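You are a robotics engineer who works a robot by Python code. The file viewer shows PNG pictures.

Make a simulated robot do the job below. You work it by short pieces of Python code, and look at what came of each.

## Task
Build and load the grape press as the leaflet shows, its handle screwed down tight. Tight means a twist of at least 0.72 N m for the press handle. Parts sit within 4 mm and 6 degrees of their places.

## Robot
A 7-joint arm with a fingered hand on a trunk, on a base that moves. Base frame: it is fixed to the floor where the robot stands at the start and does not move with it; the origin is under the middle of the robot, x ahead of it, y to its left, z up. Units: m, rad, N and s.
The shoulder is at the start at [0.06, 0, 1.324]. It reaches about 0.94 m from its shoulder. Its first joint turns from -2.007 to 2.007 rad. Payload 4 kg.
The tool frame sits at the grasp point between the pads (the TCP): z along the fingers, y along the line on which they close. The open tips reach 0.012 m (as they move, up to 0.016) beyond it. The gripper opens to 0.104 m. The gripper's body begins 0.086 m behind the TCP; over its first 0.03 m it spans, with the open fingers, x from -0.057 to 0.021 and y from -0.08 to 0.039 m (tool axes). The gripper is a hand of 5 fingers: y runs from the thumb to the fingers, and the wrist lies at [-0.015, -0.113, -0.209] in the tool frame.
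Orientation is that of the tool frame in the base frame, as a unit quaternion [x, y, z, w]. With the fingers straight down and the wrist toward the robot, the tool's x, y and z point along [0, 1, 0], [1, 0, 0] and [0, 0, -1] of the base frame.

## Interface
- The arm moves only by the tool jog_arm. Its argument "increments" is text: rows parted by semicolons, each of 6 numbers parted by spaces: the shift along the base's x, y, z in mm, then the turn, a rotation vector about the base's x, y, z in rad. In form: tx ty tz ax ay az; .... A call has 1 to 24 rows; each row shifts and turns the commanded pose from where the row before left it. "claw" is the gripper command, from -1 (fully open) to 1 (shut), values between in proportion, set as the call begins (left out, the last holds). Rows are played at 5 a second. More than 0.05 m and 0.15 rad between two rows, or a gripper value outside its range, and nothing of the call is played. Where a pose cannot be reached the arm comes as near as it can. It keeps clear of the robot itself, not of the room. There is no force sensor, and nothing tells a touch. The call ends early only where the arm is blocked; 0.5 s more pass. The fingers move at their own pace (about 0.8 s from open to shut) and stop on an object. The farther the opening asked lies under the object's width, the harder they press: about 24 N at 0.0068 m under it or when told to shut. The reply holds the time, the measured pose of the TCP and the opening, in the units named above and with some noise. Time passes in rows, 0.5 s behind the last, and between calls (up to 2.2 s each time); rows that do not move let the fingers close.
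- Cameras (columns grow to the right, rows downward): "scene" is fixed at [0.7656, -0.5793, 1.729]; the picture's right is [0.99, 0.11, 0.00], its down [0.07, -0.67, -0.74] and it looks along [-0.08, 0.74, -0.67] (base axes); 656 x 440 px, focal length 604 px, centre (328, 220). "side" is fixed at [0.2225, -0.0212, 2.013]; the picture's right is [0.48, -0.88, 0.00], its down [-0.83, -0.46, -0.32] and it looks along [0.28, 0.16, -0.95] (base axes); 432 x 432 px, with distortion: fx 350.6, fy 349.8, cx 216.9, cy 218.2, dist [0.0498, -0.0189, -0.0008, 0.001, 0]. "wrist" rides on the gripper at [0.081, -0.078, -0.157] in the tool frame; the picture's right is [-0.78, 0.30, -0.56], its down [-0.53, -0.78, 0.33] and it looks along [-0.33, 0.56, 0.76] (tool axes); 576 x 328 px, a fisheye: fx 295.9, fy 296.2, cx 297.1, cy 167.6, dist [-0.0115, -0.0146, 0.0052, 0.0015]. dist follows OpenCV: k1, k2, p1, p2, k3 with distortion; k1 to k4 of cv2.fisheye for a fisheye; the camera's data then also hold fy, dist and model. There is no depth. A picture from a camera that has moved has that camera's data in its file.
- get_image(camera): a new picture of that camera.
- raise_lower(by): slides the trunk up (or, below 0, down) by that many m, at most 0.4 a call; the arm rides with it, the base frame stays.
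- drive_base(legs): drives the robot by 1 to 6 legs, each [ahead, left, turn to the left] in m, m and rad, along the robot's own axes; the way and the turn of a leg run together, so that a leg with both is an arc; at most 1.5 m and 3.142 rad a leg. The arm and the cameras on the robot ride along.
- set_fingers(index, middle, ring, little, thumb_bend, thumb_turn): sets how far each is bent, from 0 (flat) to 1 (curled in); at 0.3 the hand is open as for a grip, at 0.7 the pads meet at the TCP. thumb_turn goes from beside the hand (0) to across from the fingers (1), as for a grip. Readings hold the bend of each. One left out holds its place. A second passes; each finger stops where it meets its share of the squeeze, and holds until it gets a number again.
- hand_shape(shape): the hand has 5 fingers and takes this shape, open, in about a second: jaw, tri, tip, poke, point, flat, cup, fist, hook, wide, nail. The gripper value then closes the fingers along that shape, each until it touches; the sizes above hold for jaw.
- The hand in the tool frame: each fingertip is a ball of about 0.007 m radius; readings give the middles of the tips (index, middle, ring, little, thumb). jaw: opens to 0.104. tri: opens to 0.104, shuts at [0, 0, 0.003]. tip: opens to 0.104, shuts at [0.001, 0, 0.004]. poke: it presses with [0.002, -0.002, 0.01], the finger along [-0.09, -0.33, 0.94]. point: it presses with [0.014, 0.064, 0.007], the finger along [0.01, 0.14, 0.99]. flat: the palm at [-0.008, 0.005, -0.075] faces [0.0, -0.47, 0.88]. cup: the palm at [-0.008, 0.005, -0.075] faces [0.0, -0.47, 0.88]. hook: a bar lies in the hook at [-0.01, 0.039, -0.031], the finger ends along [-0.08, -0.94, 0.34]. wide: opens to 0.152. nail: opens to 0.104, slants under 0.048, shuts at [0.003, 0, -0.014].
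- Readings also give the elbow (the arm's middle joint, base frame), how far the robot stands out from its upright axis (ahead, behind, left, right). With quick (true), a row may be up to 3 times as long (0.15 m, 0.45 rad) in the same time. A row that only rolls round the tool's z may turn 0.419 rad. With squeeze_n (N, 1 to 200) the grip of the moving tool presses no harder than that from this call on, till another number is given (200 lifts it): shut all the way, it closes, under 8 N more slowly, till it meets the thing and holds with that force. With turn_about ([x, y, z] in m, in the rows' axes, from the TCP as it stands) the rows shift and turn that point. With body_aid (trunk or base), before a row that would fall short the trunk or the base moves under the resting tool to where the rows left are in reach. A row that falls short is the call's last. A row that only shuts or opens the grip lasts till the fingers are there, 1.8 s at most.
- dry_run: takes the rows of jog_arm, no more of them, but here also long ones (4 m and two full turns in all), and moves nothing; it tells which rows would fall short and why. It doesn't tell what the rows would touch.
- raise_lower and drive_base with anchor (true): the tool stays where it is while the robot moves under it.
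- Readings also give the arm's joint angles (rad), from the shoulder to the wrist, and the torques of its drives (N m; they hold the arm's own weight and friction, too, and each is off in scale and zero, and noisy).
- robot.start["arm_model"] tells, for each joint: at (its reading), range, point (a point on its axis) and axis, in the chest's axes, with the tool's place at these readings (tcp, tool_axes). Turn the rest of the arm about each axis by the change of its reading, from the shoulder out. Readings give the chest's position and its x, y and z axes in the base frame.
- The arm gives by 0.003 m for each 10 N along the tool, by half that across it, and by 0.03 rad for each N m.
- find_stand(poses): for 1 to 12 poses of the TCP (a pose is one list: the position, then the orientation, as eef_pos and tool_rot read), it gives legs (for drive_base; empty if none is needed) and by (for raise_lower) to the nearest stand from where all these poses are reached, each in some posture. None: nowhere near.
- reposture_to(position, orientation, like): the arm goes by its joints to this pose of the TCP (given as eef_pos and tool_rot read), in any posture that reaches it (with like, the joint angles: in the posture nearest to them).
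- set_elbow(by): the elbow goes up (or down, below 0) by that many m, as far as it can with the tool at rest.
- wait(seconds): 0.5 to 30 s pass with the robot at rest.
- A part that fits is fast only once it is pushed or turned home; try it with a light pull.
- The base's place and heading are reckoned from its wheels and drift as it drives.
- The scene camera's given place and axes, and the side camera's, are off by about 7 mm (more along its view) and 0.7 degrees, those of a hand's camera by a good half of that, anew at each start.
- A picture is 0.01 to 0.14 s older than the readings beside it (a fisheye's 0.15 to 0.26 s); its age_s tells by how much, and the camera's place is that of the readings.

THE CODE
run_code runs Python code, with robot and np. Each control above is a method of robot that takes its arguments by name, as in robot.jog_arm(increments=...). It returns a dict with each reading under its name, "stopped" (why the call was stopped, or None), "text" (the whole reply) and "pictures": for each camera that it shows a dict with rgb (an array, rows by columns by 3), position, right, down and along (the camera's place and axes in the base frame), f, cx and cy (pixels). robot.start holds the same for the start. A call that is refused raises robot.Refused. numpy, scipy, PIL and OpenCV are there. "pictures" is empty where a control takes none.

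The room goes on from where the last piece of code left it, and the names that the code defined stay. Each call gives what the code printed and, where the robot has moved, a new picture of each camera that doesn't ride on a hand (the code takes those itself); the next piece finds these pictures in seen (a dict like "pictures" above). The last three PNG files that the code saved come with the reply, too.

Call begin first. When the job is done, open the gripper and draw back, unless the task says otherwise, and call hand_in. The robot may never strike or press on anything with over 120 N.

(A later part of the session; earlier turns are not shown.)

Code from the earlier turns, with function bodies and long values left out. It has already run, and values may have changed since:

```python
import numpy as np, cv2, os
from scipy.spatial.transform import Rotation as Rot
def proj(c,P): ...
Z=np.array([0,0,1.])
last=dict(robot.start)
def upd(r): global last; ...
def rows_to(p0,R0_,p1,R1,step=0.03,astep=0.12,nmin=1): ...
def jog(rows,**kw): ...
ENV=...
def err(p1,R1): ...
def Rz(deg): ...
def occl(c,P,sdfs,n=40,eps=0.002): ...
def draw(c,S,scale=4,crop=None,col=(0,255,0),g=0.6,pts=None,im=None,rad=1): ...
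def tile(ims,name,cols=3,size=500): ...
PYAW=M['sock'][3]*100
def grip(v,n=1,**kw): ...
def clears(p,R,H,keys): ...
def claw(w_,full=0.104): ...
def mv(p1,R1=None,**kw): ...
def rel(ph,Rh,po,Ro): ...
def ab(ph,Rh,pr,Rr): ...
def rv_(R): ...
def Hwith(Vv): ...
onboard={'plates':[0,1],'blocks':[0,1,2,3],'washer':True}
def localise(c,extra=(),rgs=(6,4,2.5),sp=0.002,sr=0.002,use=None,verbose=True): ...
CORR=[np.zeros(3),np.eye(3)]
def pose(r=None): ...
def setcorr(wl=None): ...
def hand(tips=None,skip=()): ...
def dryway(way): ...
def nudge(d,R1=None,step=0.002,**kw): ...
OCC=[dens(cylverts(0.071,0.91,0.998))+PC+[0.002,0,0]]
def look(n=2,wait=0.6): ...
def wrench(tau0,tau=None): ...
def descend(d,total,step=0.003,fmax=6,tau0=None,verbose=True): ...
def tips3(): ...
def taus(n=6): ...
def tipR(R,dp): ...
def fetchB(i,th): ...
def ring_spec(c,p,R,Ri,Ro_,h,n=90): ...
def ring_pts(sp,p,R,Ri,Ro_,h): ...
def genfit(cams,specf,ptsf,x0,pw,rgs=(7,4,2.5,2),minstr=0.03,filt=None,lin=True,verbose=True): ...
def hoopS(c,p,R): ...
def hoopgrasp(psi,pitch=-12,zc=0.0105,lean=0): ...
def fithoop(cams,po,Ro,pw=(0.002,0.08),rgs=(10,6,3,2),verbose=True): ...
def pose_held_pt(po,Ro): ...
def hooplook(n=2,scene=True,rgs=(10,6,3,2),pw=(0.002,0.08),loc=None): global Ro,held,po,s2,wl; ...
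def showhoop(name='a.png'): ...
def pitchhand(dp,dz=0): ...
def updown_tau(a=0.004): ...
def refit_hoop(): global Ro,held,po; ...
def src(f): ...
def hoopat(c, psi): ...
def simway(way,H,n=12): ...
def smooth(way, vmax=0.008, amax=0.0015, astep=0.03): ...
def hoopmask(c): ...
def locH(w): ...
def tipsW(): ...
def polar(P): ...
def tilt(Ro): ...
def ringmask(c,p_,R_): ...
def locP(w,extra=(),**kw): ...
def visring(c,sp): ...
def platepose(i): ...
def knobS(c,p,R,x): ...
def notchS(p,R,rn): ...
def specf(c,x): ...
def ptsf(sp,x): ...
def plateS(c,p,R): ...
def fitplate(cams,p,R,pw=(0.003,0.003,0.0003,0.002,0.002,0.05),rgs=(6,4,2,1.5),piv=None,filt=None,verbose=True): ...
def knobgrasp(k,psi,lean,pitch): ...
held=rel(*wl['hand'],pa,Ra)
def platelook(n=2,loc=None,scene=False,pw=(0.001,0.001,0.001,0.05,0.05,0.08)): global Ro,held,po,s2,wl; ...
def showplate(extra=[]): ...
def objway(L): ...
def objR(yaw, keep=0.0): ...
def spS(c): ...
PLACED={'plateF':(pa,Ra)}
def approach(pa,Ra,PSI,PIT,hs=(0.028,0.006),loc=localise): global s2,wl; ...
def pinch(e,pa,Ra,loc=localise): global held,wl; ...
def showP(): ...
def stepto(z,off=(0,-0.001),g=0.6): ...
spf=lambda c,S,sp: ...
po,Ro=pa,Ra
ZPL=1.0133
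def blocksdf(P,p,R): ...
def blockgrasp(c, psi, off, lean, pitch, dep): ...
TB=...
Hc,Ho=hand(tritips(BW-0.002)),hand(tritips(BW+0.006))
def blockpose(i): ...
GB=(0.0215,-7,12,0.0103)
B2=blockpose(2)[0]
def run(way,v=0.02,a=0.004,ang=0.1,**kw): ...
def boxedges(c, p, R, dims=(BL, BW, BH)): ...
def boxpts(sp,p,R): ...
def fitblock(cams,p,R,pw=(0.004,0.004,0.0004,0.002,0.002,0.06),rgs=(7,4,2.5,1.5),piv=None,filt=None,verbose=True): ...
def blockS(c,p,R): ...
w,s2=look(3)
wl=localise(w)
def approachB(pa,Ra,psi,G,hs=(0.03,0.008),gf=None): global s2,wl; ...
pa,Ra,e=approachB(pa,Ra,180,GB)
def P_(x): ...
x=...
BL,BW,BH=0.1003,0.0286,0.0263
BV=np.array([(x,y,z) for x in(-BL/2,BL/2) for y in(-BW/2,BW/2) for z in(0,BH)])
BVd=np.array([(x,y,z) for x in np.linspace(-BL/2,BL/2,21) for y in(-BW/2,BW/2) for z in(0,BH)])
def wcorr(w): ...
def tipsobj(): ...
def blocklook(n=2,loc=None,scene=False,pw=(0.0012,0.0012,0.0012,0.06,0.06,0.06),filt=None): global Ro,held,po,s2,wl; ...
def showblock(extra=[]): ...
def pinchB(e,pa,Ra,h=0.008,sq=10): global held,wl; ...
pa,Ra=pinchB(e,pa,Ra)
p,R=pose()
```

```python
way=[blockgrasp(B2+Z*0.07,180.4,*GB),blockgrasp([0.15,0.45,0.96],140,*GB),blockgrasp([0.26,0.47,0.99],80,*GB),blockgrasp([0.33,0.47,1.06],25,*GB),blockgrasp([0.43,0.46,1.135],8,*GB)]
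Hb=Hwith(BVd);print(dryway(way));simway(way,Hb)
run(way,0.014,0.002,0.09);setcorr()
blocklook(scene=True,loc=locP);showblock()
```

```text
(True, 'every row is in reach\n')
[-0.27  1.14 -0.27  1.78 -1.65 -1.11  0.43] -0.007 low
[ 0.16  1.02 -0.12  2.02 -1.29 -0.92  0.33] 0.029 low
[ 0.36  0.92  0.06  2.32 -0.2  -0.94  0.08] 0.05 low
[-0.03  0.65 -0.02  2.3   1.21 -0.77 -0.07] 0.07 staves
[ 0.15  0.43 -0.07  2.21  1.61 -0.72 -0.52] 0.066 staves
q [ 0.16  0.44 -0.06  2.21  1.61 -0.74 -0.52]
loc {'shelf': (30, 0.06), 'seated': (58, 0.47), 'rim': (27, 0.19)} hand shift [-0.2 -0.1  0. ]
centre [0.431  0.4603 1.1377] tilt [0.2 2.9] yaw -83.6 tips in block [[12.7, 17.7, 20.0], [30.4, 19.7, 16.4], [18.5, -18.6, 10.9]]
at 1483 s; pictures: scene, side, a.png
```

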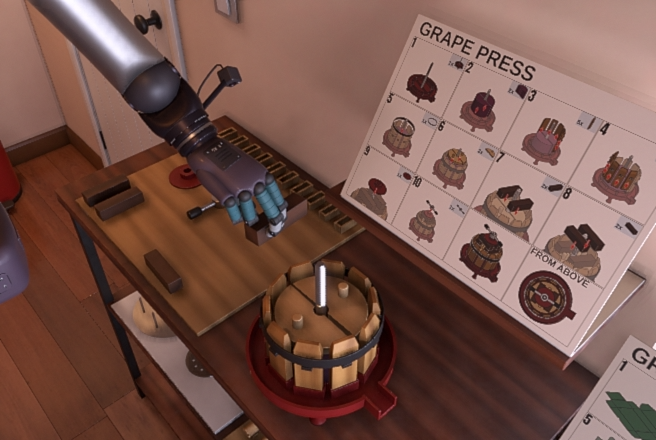

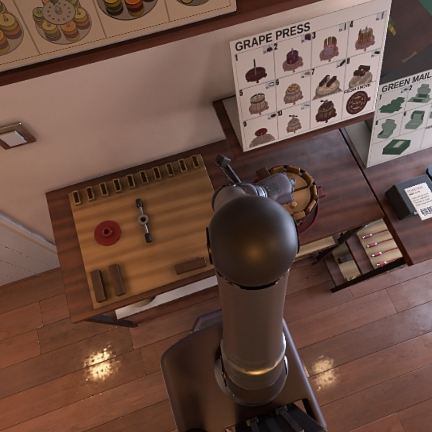

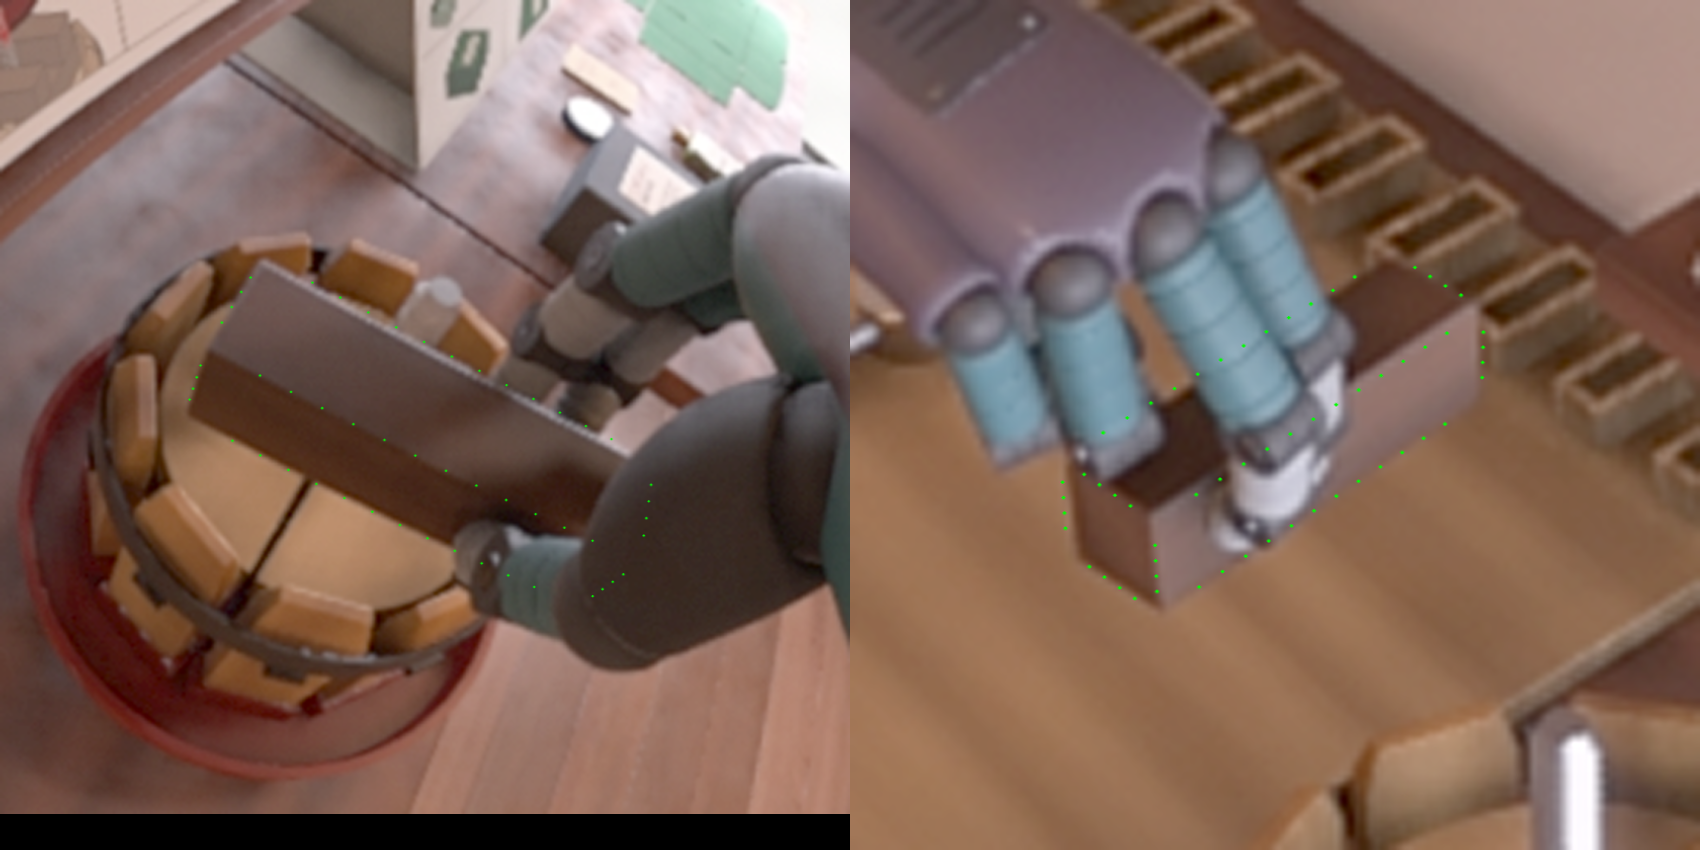

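```python
def yawof(R): return np.degrees(np.arctan2(R[1,0],R[0,0]))
def objto(c,yaw,lev=0.0):
    # hand pose bringing the held object's origin to c and its yaw to 'yaw' (mod 180); lev: share of its tilt to take out
    p,R=pose();p_,R_=ab(p,R,*held);dy=(yaw-yawof(R_)+90)%180-90
    D=Rz(dy)@Rot.from_rotvec(-np.cross(Z,R_[:,2])*lev).as_matrix();R1=D@R
    return np.array(c,float)-R1@held[0],R1
tb=TB['R'];YB=90+PYAW
way=[objto([tb[0],tb[1]-0.006,1.137],YB),objto([tb[0],tb[1]-0.003,1.09],YB),objto([tb[0],tb[1]-0.001,1.050],YB)]
Hb=Hwith(BVd)
for a,b in way+[objto(tb,YB)]: print(clears(a,b,hand(),['spindle','staves','knobs']),clears(a,b,Hb[-len(BVd):],['spindle','staves','knobs']))
print(dryway(way+[objto(tb,YB)]))
run(way[:1],0.012,0.002);run(way[1:],0.008,0.002)
bf=lambda c,S,sp:~occl(c,S[:,:3],[ENV['spindle'],ENV['staves']],60,0.0015)
blocklook(scene=True,loc=locP,filt=bf);showblock();print((po-tb)*1000)
```

```text
{'spindle': 31.9, 'staves': 110.4, 'knobs': 111.3} {'spindle': 25.2, 'staves': 97.0, 'knobs': 104.0}
{'spindle': 7.8, 'staves': 64.1, 'knobs': 66.1} {'spindle': 12.6, 'staves': 50.2, 'knobs': 57.5}
{'spindle': 5.0, 'staves': 26.0, 'knobs': 30.9} {'spindle': 12.5, 'staves': 11.8, 'knobs': 20.2}
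{'spindle': 4.0, 'staves': 0.3, 'knobs': 12.9} {'spindle': 12.5, 'staves': 5.2, 'knobs': 11.5}
(True, 'every row is in reach\n')
q [ 0.35  0.54 -0.17  2.02  1.6  -0.6  -0.66]
q [ 0.34  0.8  -0.17  1.97  1.34 -0.6  -0.28]
loc {'shelf': (28, 0.15), 'seated': (45, 0.37), 'rim': (15, 0.3)} hand shift [0.4 2.5 0.4]
centre [0.5497 0.4726 1.05  ] tilt [-0.   2.1] yaw -89.5 tips in block [[12.1, 18.4, 19.1], [29.8, 20.2, 15.6], [17.7, -18.1, 10.5]]
[ 0.8238 -0.0516 36.6727]
at 1490 s; pictures: scene, side, a.png
```

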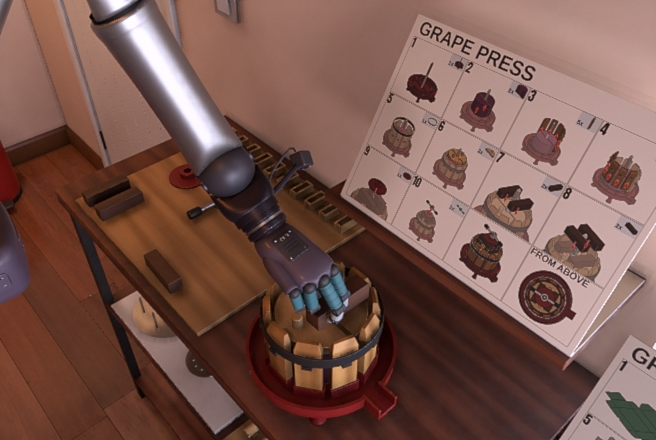

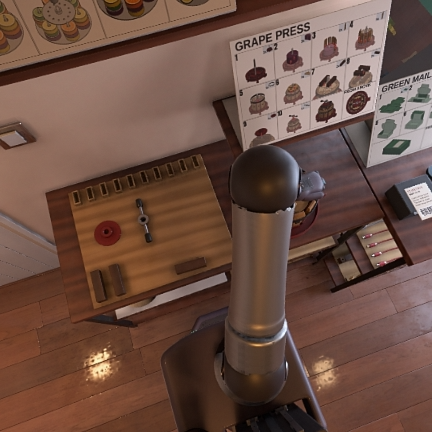

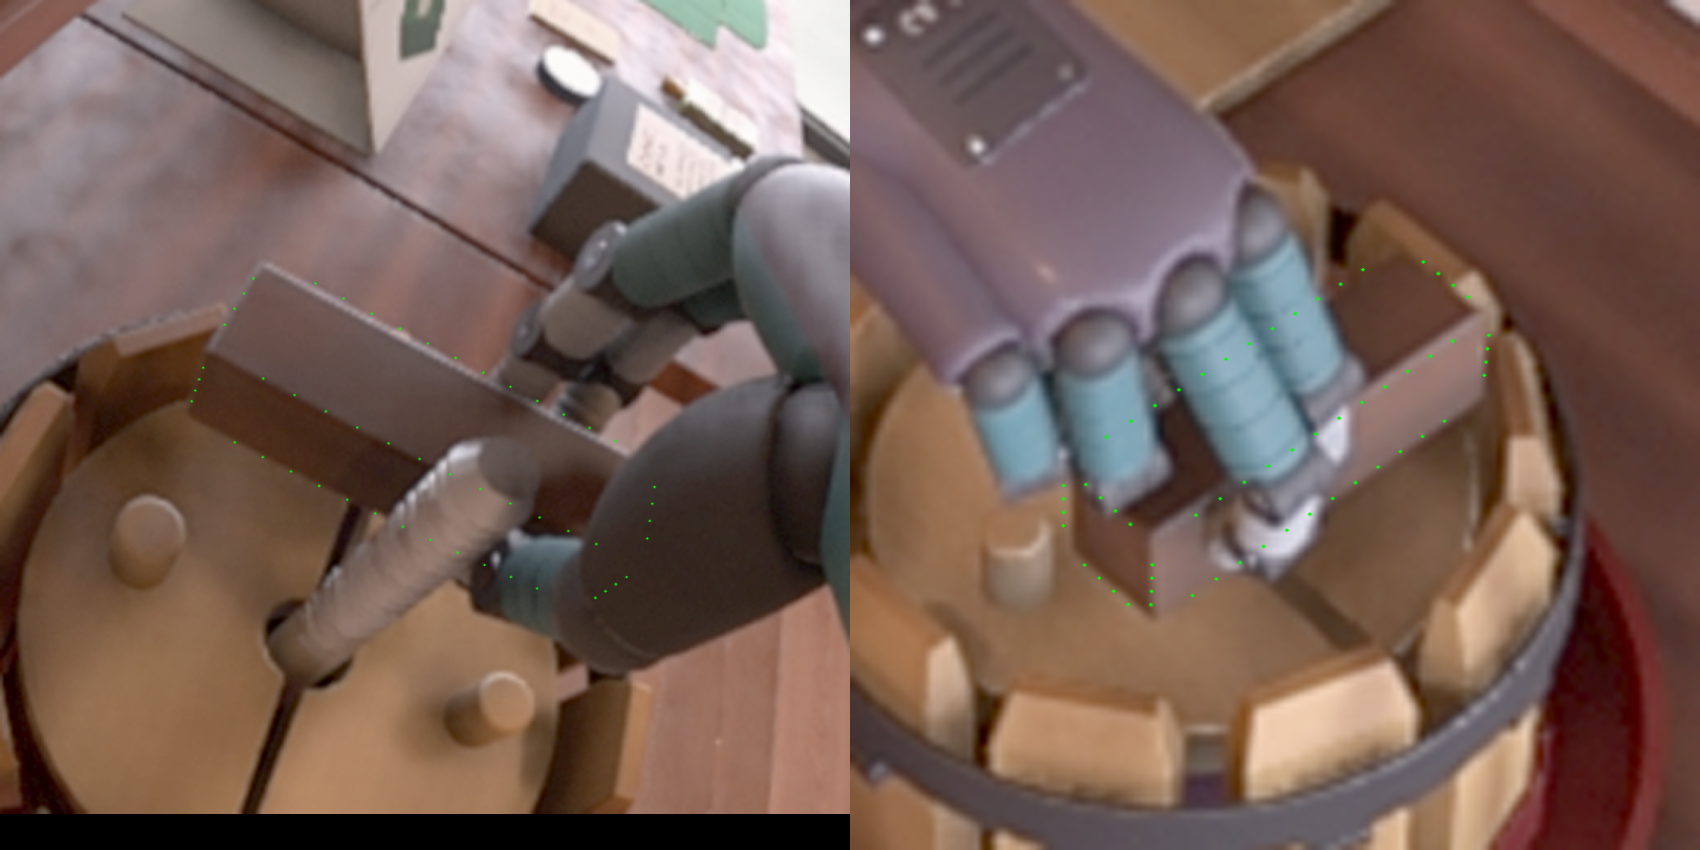

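```python
SPVIEWS=[wl]
def stepB(tb,z,g=0.6,off=(0,0)):
    p,R=pose();e=np.r_[(tb[:2]+off-po[:2])*g,z-po[2]];r=jog(smooth([(p+e,R)],0.004,0.0015))
    if r['stopped']: print(r['text'])
tau0,sd=taus(2)
stepB(tb,1.026);print(wrench(tau0).round(1))
blocklook(scene=True,loc=locP,filt=bf);print((po-tb)*1000);SPVIEWS.append(wl)
def refS(c): return np.vstack([plateS(c,*PLACED['plateF']),plateS(c,*PLACED['plateN']),spS(c)])
tile([draw(wl,np.vstack([blockS(wl,po,Ro),refS(wl)]),4,(80,60,400,328)),draw(s2,np.vstack([blockS(s2,po,Ro),refS(s2)]),6,(250,240,400,390))],'a.png',2,850)
```

```text
[ 1.7  1.2 -2.2]
loc {'shelf': (20, 0.24), 'seated': (62, 0.43), 'rim': (15, 0.2)} hand shift [1.5 1.4 0.6]
centre [0.5472 0.4733 1.026 ] tilt [2.  2.1] yaw -89.3 tips in block [[12.9, 19.4, 19.4], [30.6, 21.3, 15.9], [18.4, -16.8, 9.4]]
[-1.6879  0.5755 12.6546]
at 1494 s; pictures: scene, side, a.png
```

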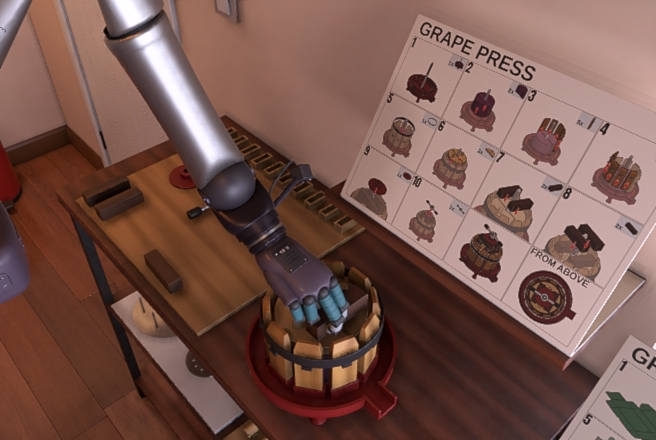

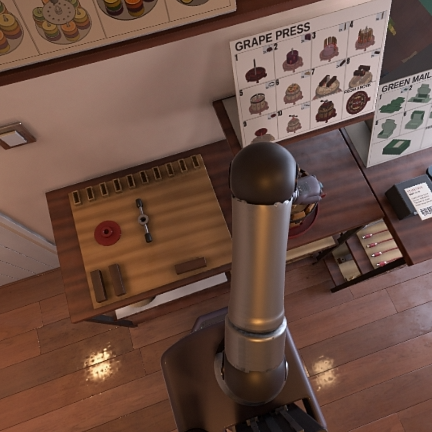

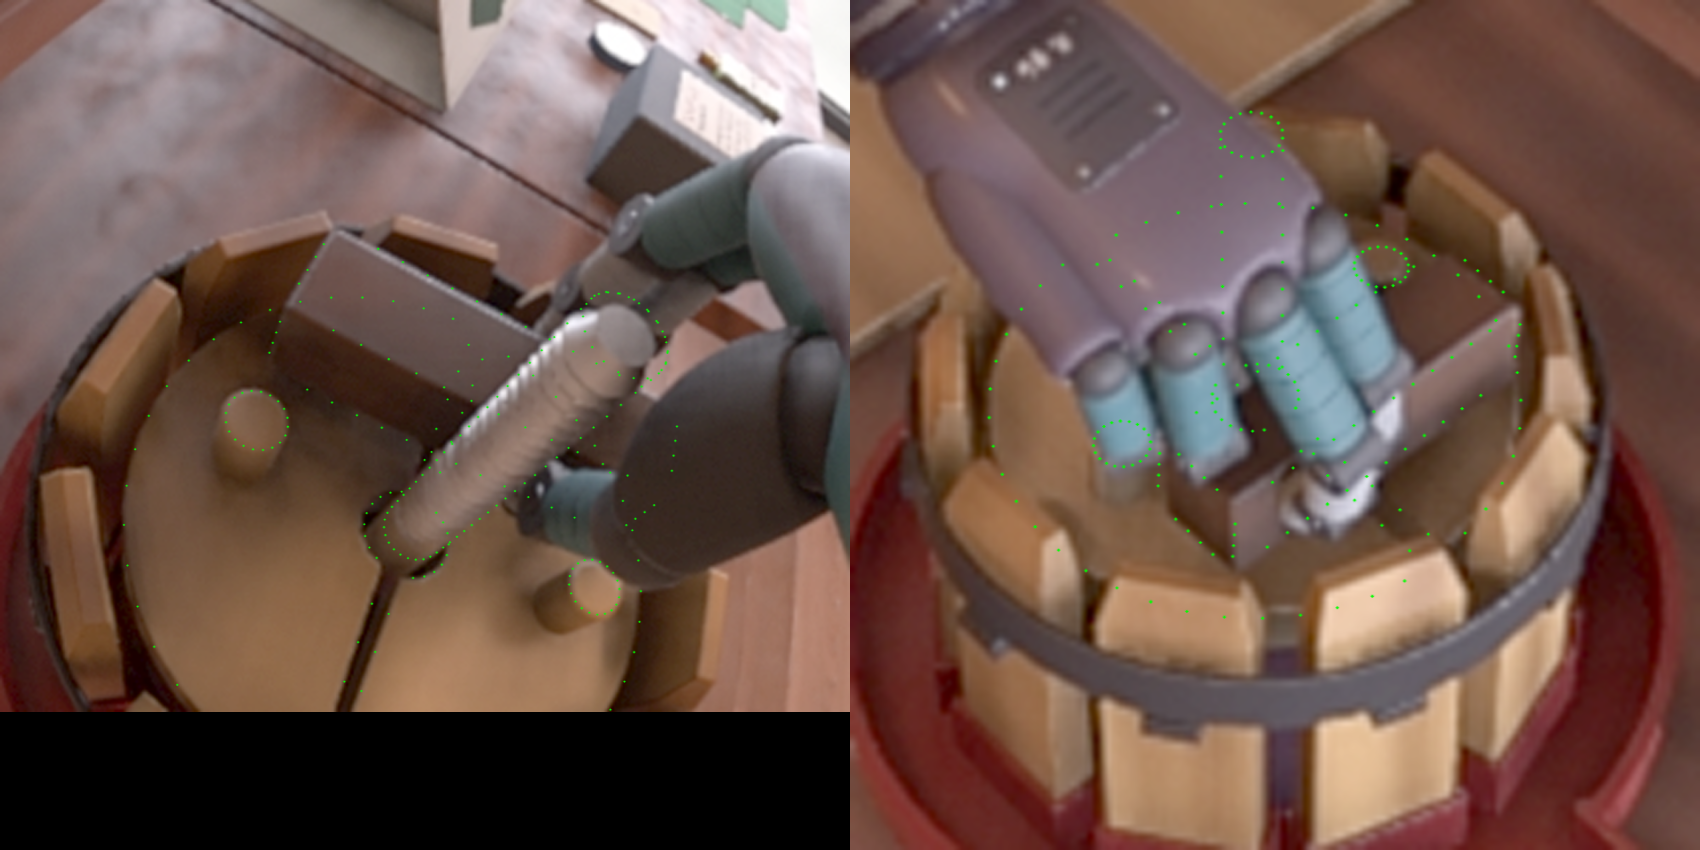

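```python
nudge([0.0003,0,-0.005],step=0.002);tau0,sd=taus(3)
d,F=descend((0,0,-1),0.010,0.0012,3.0,tau0)
blocklook(scene=True,loc=locP,filt=bf);print((po-tb)*1000);SPVIEWS.append(wl);p,R=pose();print(clears(p,R,hand(),['spindle','staves','knobs']))
def showB2(): tile([draw(wl,blockS(wl,po,Ro),4,(120,60,400,300)),draw(s2,blockS(s2,po,Ro),8,(280,260,390,370))],'a.png',2,850)
showB2()
```

```text
[(np.float64(1.8), [0.3, -0.3, -0.4]), (np.float64(1.8), [-1.0, -0.4, 1.3]), (np.float64(3.2), [0.4, 0.5, -0.0]), (np.float64(3.7), [-0.9, -0.5, 1.5]), (np.float64(3.8), [0.6, -0.2, -0.3]), (np.float64(4.5), [1.5, 0.5, 2.3]), (np.float64(4.5), [1.0, 0.3, 3.5])]
loc {'shelf': (16, 0.11), 'seated': (52, 0.36), 'rim': (14, 0.2)} hand shift [1.9 1.2 0.2]
centre [0.5452 0.473  1.0181] tilt [ 2.3 -0.5] yaw -87.4 tips in block [[12.1, 20.7, 16.5], [30.2, 20.4, 13.6], [19.6, -16.2, 8.3]]
[-3.7045  0.2755  4.808 ]
{'spindle': 6.0, 'staves': 1.1, 'knobs': 11.3}
at 1501 s; pictures: scene, side, a.png
```

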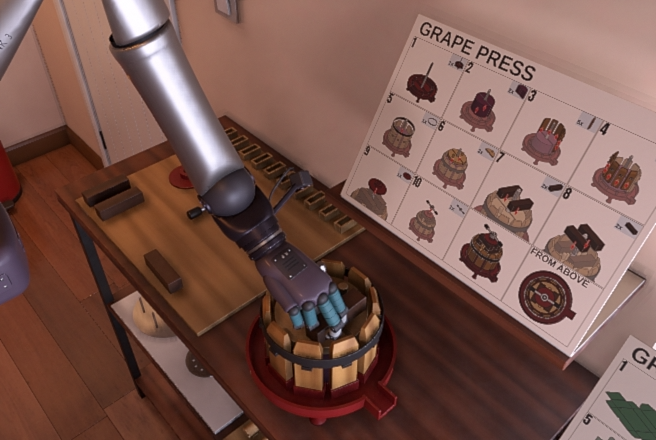

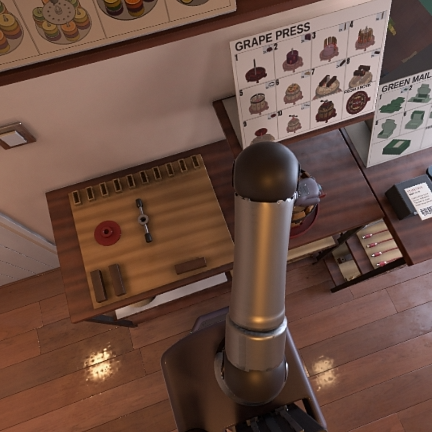

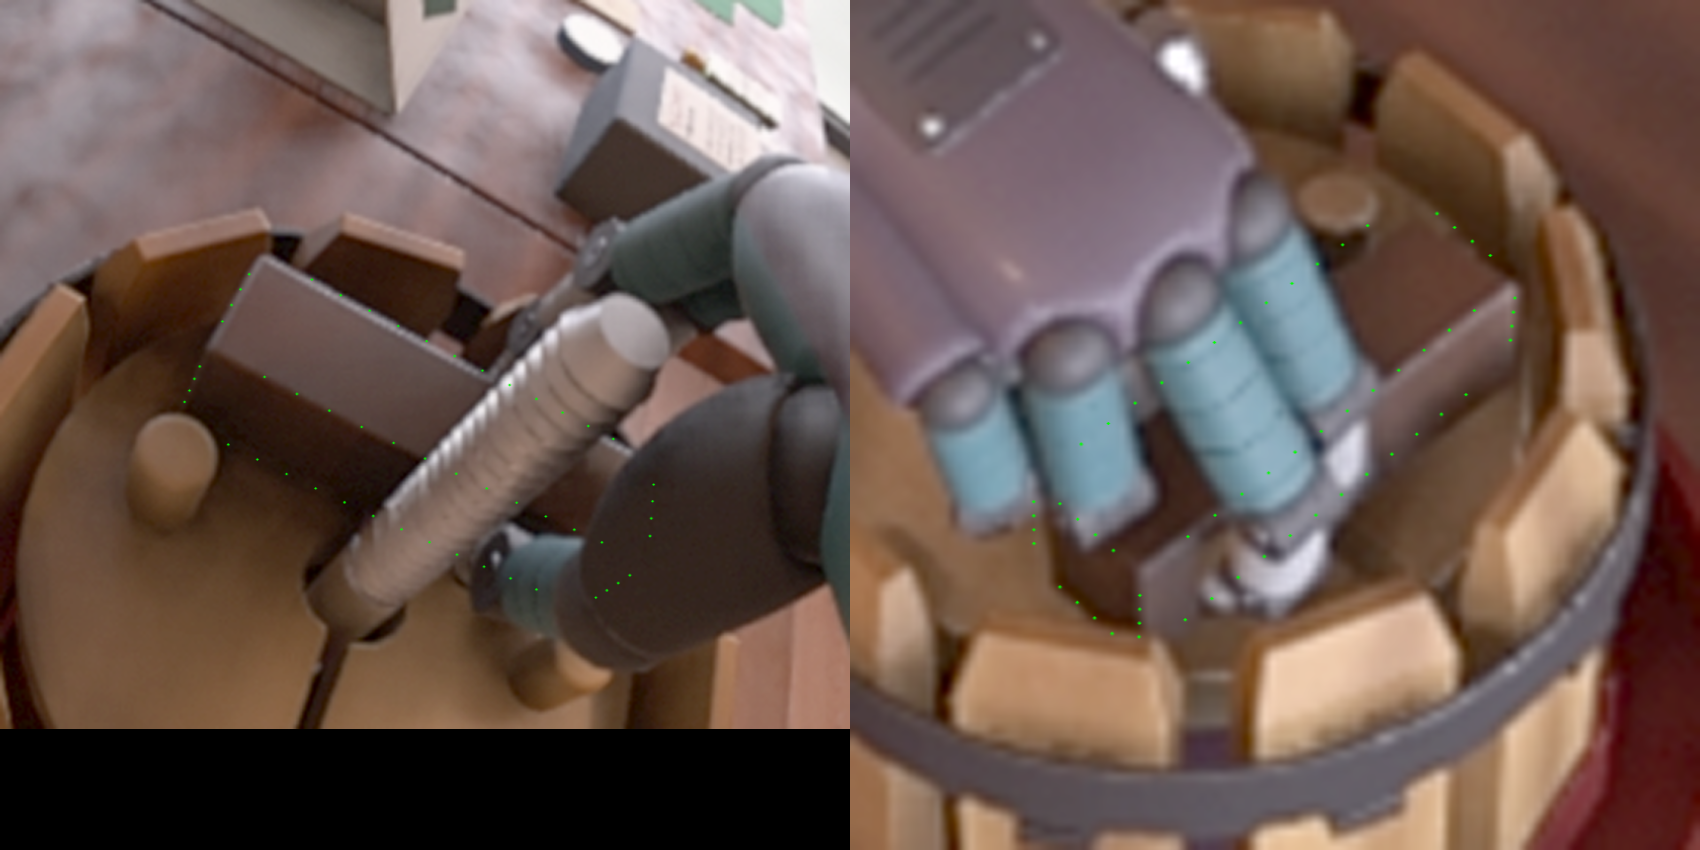

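```python
pf,Rf=fitblock([wl,s2],np.r_[tb[:2],ZPL],Rz(-89),pw=(0.004,0.004,0.0004,0.003,0.003,0.06),filt=bf);print((pf-tb)*1000,yawof(Rf))
h2=rel(*wl['hand'],pf,Rf);print(((np.array(last['fingertips'])[[0,1,4]]-h2[0])@h2[1]*1000).round(1))
tile([draw(wl,blockS(wl,pf,Rf),4,(120,60,400,300)),draw(s2,blockS(s2,pf,Rf),8,(280,260,390,370))],'a.png',2,850)
```

```text
fit [(23, 0.12), (13, 0.48)]
[0.9836 0.6368 0.1691] -88.17506798795014
[[ 12.2  16.8  20.2]
 [ 30.3  16.6  17.1]
 [ 20.1 -20.3  13.4]]
at 1501 s; pictures: a.png
```

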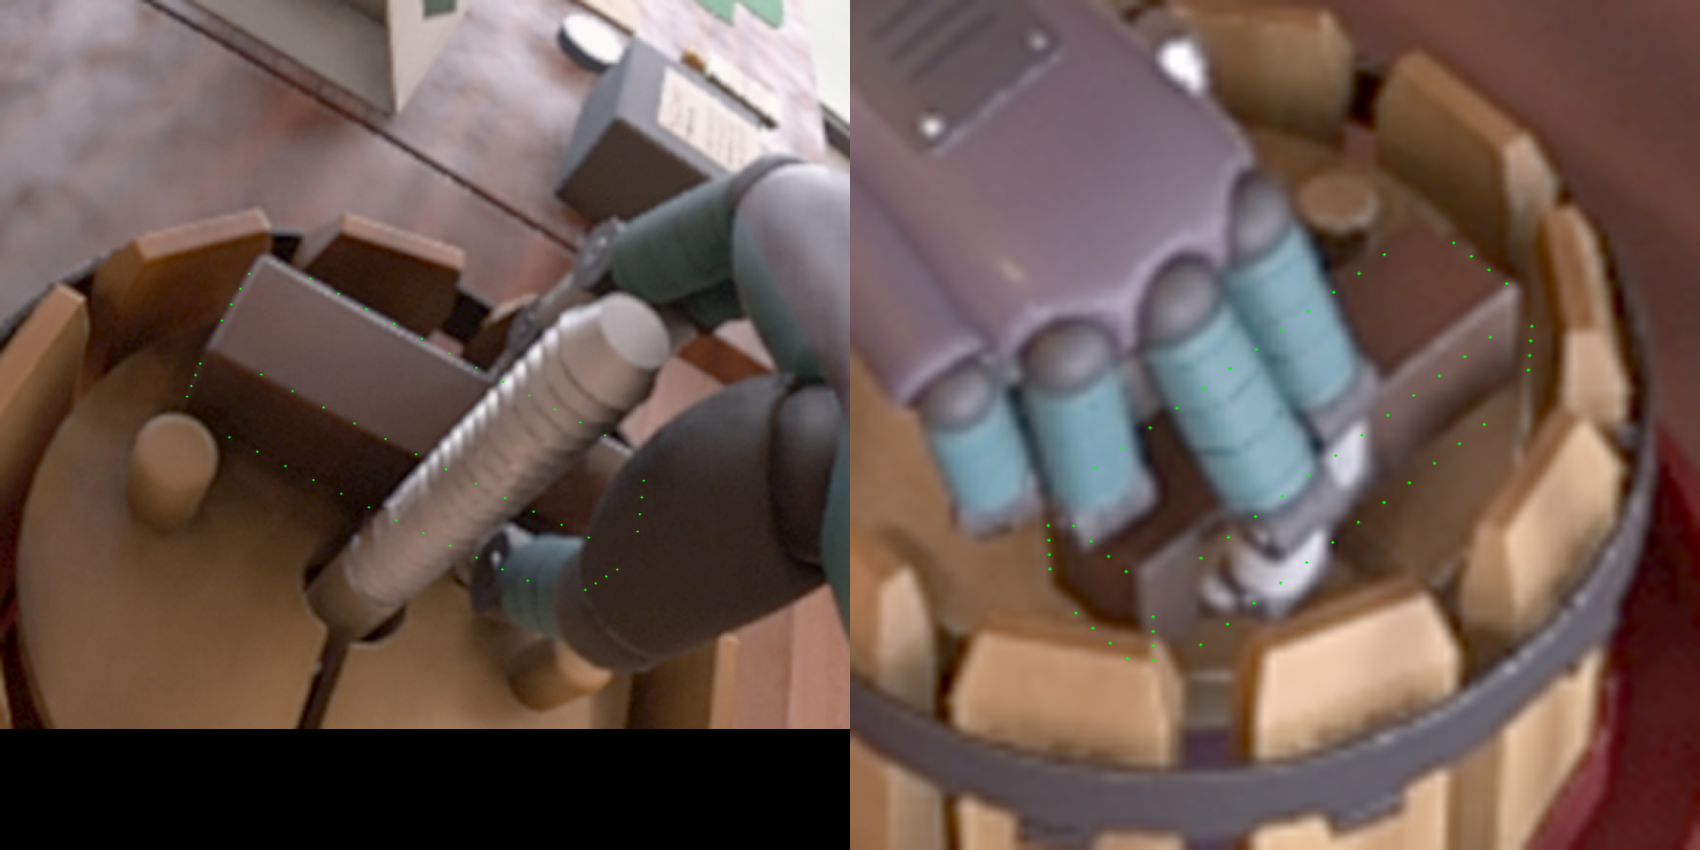

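```python
p,R=pose();ft=np.array(last['fingertips'])[:2].mean(0);c_=p+R@ft
for dp in (4,8,10):
    R1=tipR(R,dp);print(dp,clears(c_-R1@ft,R1,hand(),['spindle','staves','knobs']))
for i in range(4):
    p,R=pose();c_=p+R@ft;R1=tipR(R,2);jog(rows_to(p,R,c_-R1@ft,R1,0.002,0.02));print(wrench(tau0).round(1),end=' ')
w,s2=look(2);po,Ro=ab(*wcorr(w)['hand'],*held);wl=locP(w,[BV@Ro.T+po]);setcorr(wl);po,Ro=ab(*wl['hand'],*held)
po,Ro=fitblock([wl,s2],po,Ro,(0.002,0.002,0.002,0.08,0.08,0.06),piv=wl['hand'][0],filt=bf);held=rel(*wl['hand'],po,Ro)
print((po-tb)*1000,tilt(Ro),yawof(Ro),tipsobj());showB2()
```

```text
4 {'spindle': 5.6, 'staves': 2.1, 'knobs': 10.5}
8 {'spindle': 4.3, 'staves': 3.1, 'knobs': 9.6}
10 {'spindle': 4.0, 'staves': 3.6, 'knobs': 9.0}
[-0.5  0.1  7.2] [-0.2  0.5  5.3] [-0.6  0.6  6.9] [-0.4  0.9  4.8] loc {'shelf': (22, 0.13), 'seated': (71, 0.64), 'rim': (15, 0.06)} hand shift [2.1 0.7 0.9]
fit [(21, 0.12), (25, 0.16)]
[-3.5893  1.145   4.1791] [-0.6 -0.9] -87.58833690355257 [[12.5, 20.2, 17.4], [31.6, 21.0, 15.3], [19.9, -15.9, 6.2]]
at 1505 s; pictures: scene, side, a.png
```

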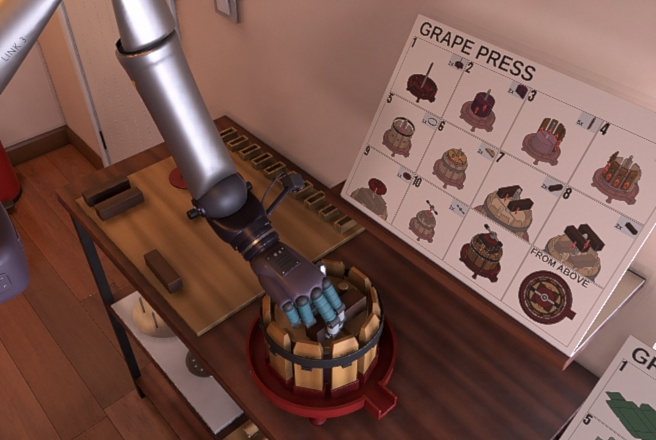

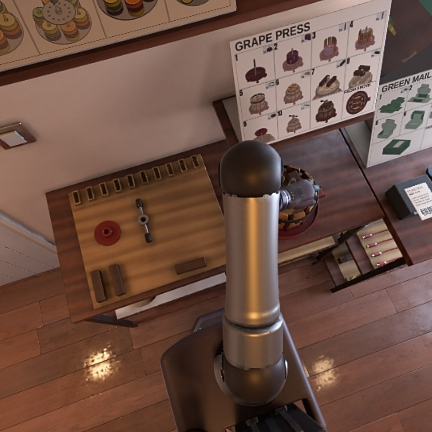

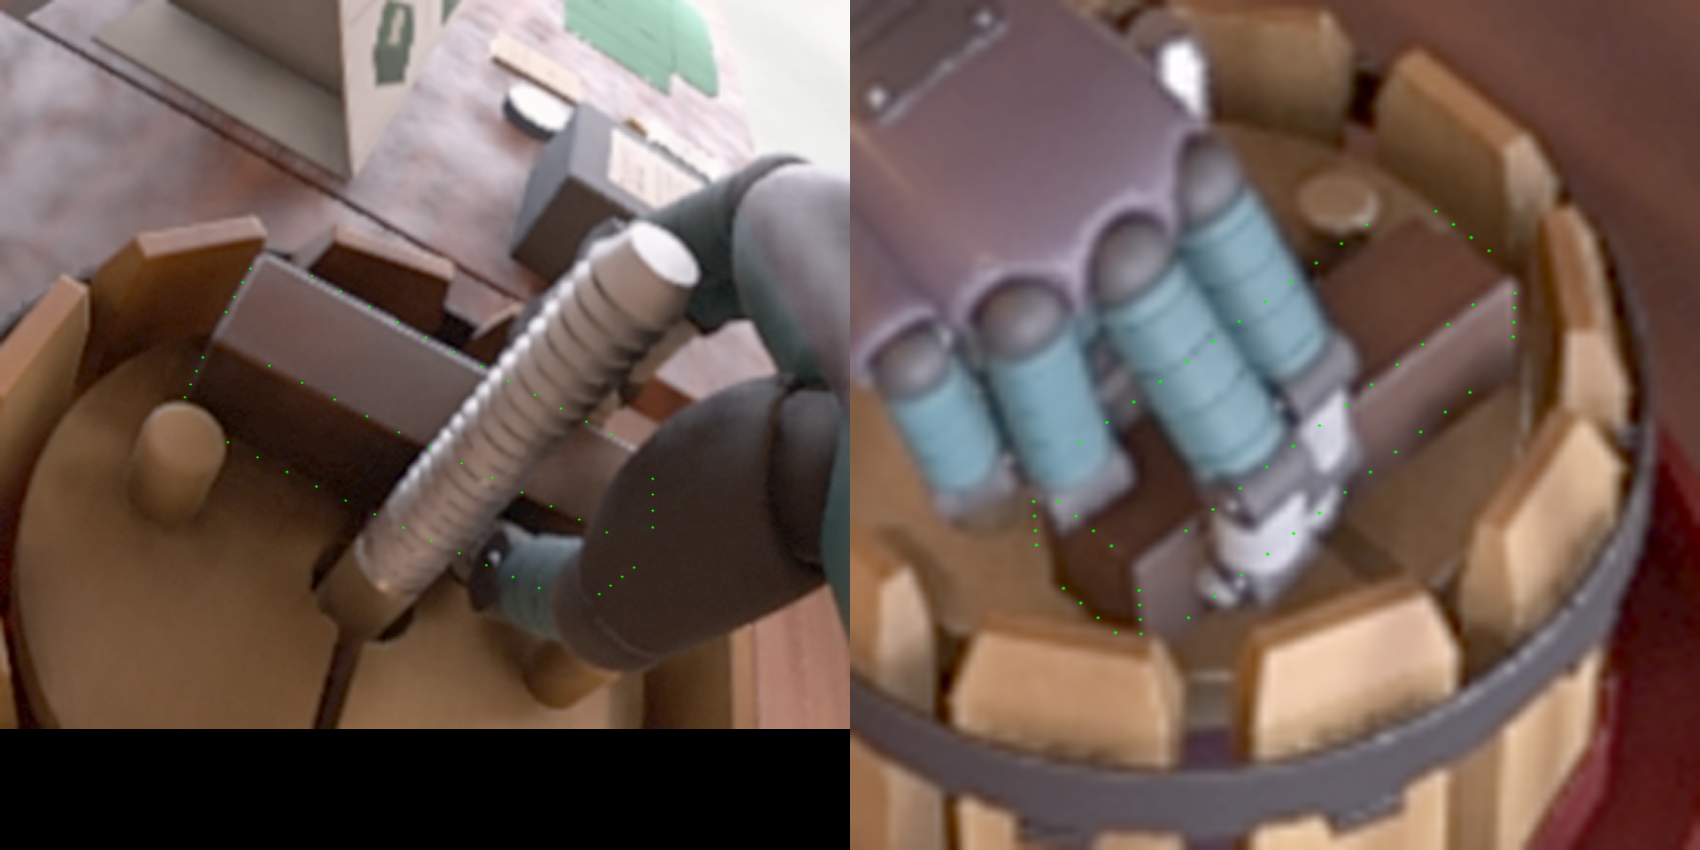

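```python
nudge([0,0,0.0013]);print(wrench(tau0).round(1));grip(1,2,squeeze_n=3);grip(claw(BW+0.005),3,squeeze_n=6);print(tips3(),wrench(tau0).round(1))
p,R=pose();run([(p+[-0.001,-0.0005,0.010],R),(p+[-0.001,-0.003,0.04],R)],0.004,0.001)
w,s2=look(3);Vb=BV@Ro.T+po;wl=locP(w,[Vb]);setcorr(wl);w1=wl;SPVIEWS.append(wl)
p,R=pose();run([(p+[0.0,-0.012,0.03],R),(p+[0.02,-0.035,0.07],tipR(R,-8))],0.01,0.002)
w,s2=look(3);wl=locP(w,[Vb]);setcorr(wl);SPVIEWS.append(wl)
for cams in ([w1,wl],[s2],[w1,wl,s2]):
    pf,Rf=fitblock(cams,np.r_[tb[:2]-[0.001,0],ZPL+0.001],Rz(-88),pw=(0.004,0.004,0.002,0.005,0.005,0.06),filt=bf);print((pf-tb)*1000,yawof(Rf))
tile([draw(w1,blockS(w1,pf,Rf),4,(120,60,400,300)),draw(wl,blockS(wl,pf,Rf),4,(60,60,340,300)),draw(s2,blockS(s2,pf,Rf),8,(280,260,390,370))],'a.png',3,640)
```

```text
[-0.2  1.9  3.1]
(0.0345, [[9.1, 22.8, 4.8], [-7.6, 24.3, 4.8], [0.6, -26.2, 3.4]]) [2.4 1.1 3.9]
q [ 0.28  0.85 -0.16  2.    1.28 -0.77 -0.15]
loc {'shelf': (28, 0.29), 'seated': (48, 0.63), 'rim': (13, 0.35)} hand shift [1.3 1.3 1. ]
q [ 0.39  0.56 -0.22  2.08  1.4  -0.53 -0.48]
loc {'shelf': (26, 0.16), 'seated': (27, 0.65), 'rim': (8, 0.13)} hand shift [1.3 1.  0.6]
fit [(23, 0.4), (41, 0.67)]
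[ 1.9182  0.1865 -0.1775] -89.27809320639159
fit [(44, 0.27)]
[-0.0348  0.4436  0.8768] -88.52106591871022
fit [(22, 0.23), (38, 0.55), (44, 0.31)]
[ 0.3611 -0.0573  1.7315] -88.9425947079633
at 1516 s; pictures: scene, side, a.png
```

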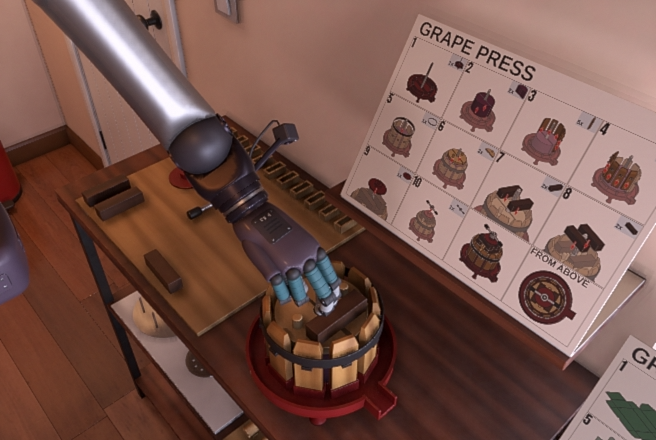

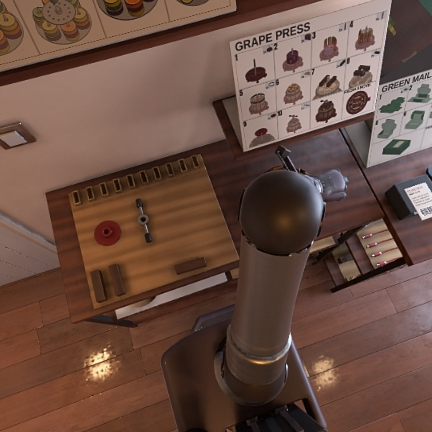

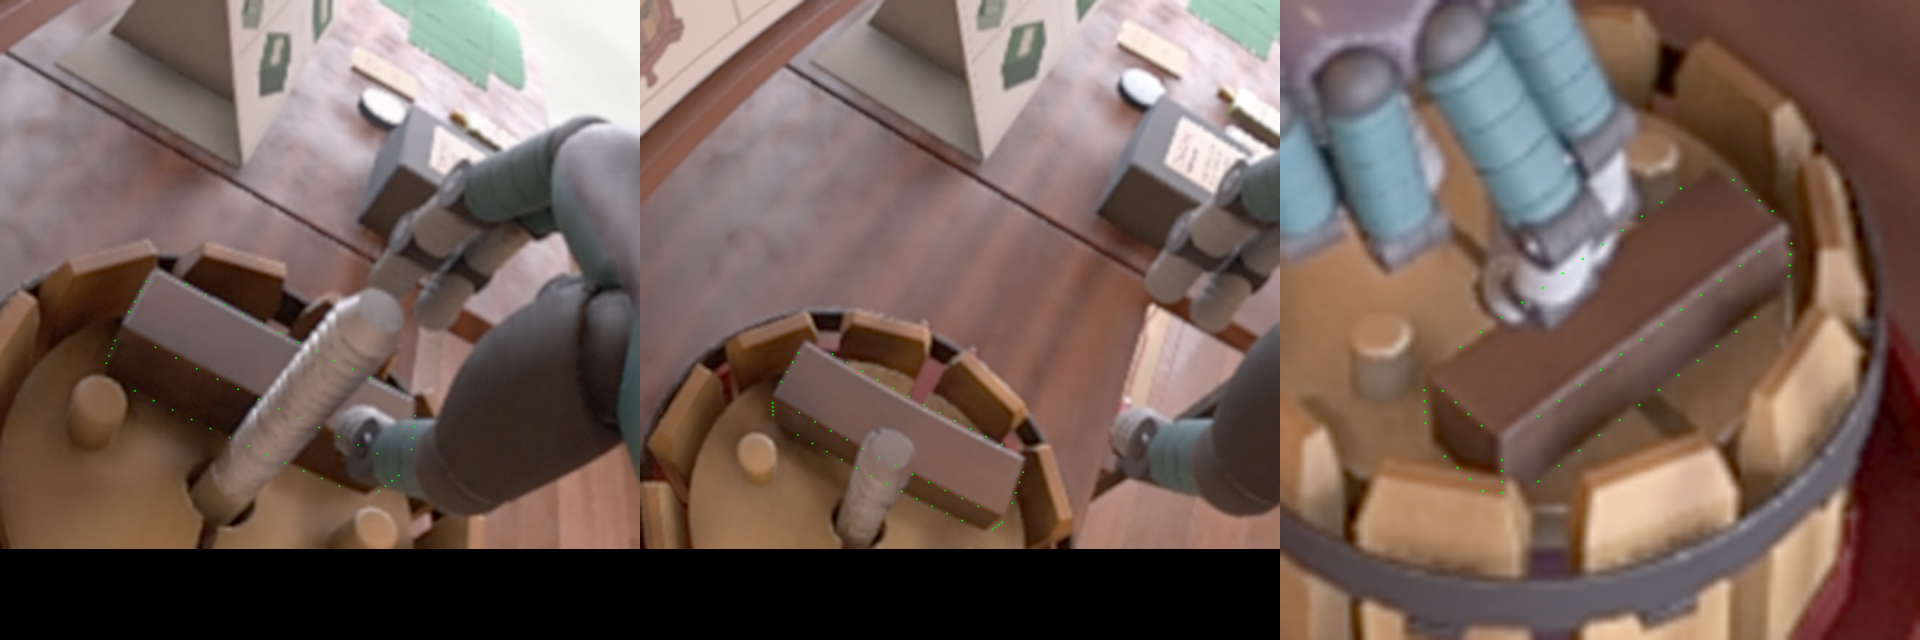

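```python
PLACED['blockR']=(np.r_[pf[:2]+[0.0005,0],ZPL+0.0005],Rz(yawof(Rf)));OCC.append(BV@Rf.T+pf)
ENV['blocks']=lambda P:np.min([blocksdf(P,*v) for k,v in PLACED.items() if k.startswith('block')],0)
B0=blockpose(0)[0];tb=TB['L'];p,R=pose()
GB=(0.022,-7,13,0.0100)
out=[(p+[-0.01,-0.015,0.02],tipR(R,4)),blockgrasp([0.40,0.44,1.12],20,*GB),blockgrasp([0.26,0.47,1.03],90,*GB),blockgrasp([0.10,0.44,0.98],150,*GB),blockgrasp(B0+Z*0.075,180.4,*GB)]
back=[blockgrasp(B0,180.4,*GB),blockgrasp(B0+Z*0.07,180.4,*GB),blockgrasp([0.15,0.44,0.97],180,*GB),blockgrasp([0.30,0.46,1.075],180,*GB),blockgrasp([0.40,0.475,1.08],180,*GB),blockgrasp(np.r_[tb[:2]+[0,0.003],1.07],181,*GB),blockgrasp(tb,181,*GB)]
print(dryway(out+back));simway(out+back,Hc)
for a,b in back[3:]: print(clears(a,b,Hc,['spindle','staves','knobs','shelf','leaflet','blocks']))
```

```text
(True, 'every row is in reach\n')
[ 0.37  0.5  -0.21  2.15  1.36 -0.62 -0.44] 0.055 spindle
[ 0.1   0.42 -0.11  2.37  1.24 -0.67 -0.26] 0.052 spindle
[ 0.46  0.77  0.07  2.33 -0.49 -0.82  0.13] 0.075 staves
[ 0.34  0.99  0.22  2.02 -1.5  -0.67  0.33] 0.074 low
[-0.46  1.15 -0.01  1.63 -1.54 -0.82  0.64] 0.039 low
[-0.56  1.36 -0.14  1.5  -1.38 -0.92  0.56] -0.031 low
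[-0.59  1.17 -0.18  1.63 -1.43 -0.94  0.64] -0.03 low
[-0.09  1.12 -0.38  1.69 -1.83 -1.29  0.46] 0.037 low
[ 0.18  0.98 -0.47  1.51 -2.13 -1.57  0.57] 0.073 low
[ 0.38  1.1  -0.46  1.22 -2.21 -1.72  0.6 ] 0.047 staves
[ 0.53  1.25 -0.47  0.93 -2.24 -1.86  0.61] 0.01 spindle
[ 0.52  1.36 -0.51  0.89 -2.18 -1.81  0.56] 0.001 staves
{'spindle': 119.1, 'staves': 105.9, 'knobs': 182.1, 'shelf': 94.3, 'leaflet': 84.3, 'blocks': 189.8}
{'spindle': 59.0, 'staves': 47.2, 'knobs': 100.8, 'shelf': 55.6, 'leaflet': 60.0, 'blocks': 116.0}
{'spindle': 10.0, 'staves': 46.3, 'knobs': 46.5, 'shelf': 50.9, 'leaflet': 55.1, 'blocks': 47.6}
{'spindle': 7.0, 'staves': 1.2, 'knobs': 9.3, 'shelf': 37.0, 'leaflet': 41.0, 'blocks': 14.2}
at 1516 s; pictures: scene, side
```

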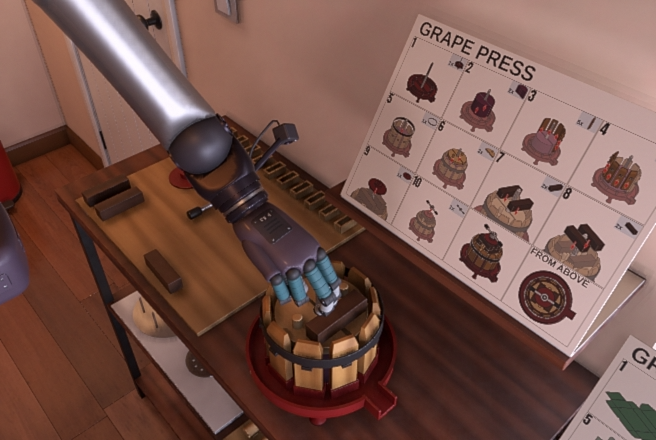

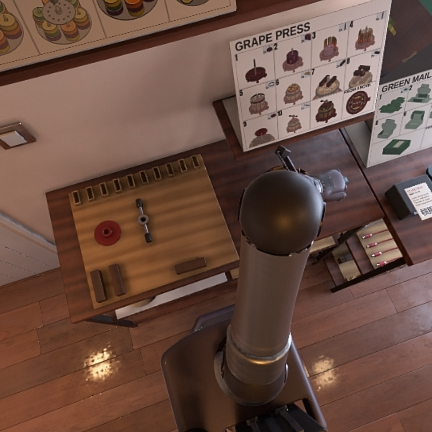

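```python
run(out[:1],0.01,0.003);run(out[1:]);setcorr()
grip(claw(BW+0.012),2,squeeze_n=8)
w,s2=look(3);wl=localise(w);setcorr(wl)
pa,Ra=fitblock([wl,s2],*blockpose(0));print(pa.round(4),rv_(Ra).round(1));im0=draw(wl,blockS(wl,pa,Ra),4,(100,40,400,328))
if np.linalg.norm(pa-B0)<0.004:
    pa,Ra,e=approachB(pa,Ra,180,GB)
tile([im0,draw(wl,blockS(wl,pa,Ra),4,(100,40,400,328))],'a.png',2,850)
```

```text
q [ 0.35  0.5  -0.23  2.15  1.36 -0.62 -0.43]
q [-0.19  1.18  0.34  1.65 -1.79 -0.56  0.67]
loc {'block': 30} med 0.15 hand shift [ 1.1  0.5 -0.5] [ 0.01 -0.02 -0.01]
fit [(46, 0.14), (54, 0.41)]
[-0.1327  0.4102  0.8702] [-0.   0.  90.4]
loc {'block': 35} med 0.29 hand shift [ 1.7 -0.2  0.9] [ 0.02 -0.02  0.03]
fit [(37, 0.2)]
[-0.1324  0.4104  0.8702] [-0.   0.  89.9] [-1.1  0.2 -0.5] [ 0.   0.1 -0.4]
loc {'block': 31} med 0.24 hand shift [ 0.7  0.3 -0.9] [ 0.02 -0.03 -0.  ]
fit [(36, 0.11)]
[-0.1325  0.4103  0.8701] [-0.  -0.  90.3] [ 0.1 -0.1 -1.3] [-0.2 -0.2  0.4]
at 1533 s; pictures: scene, side, a.png
```

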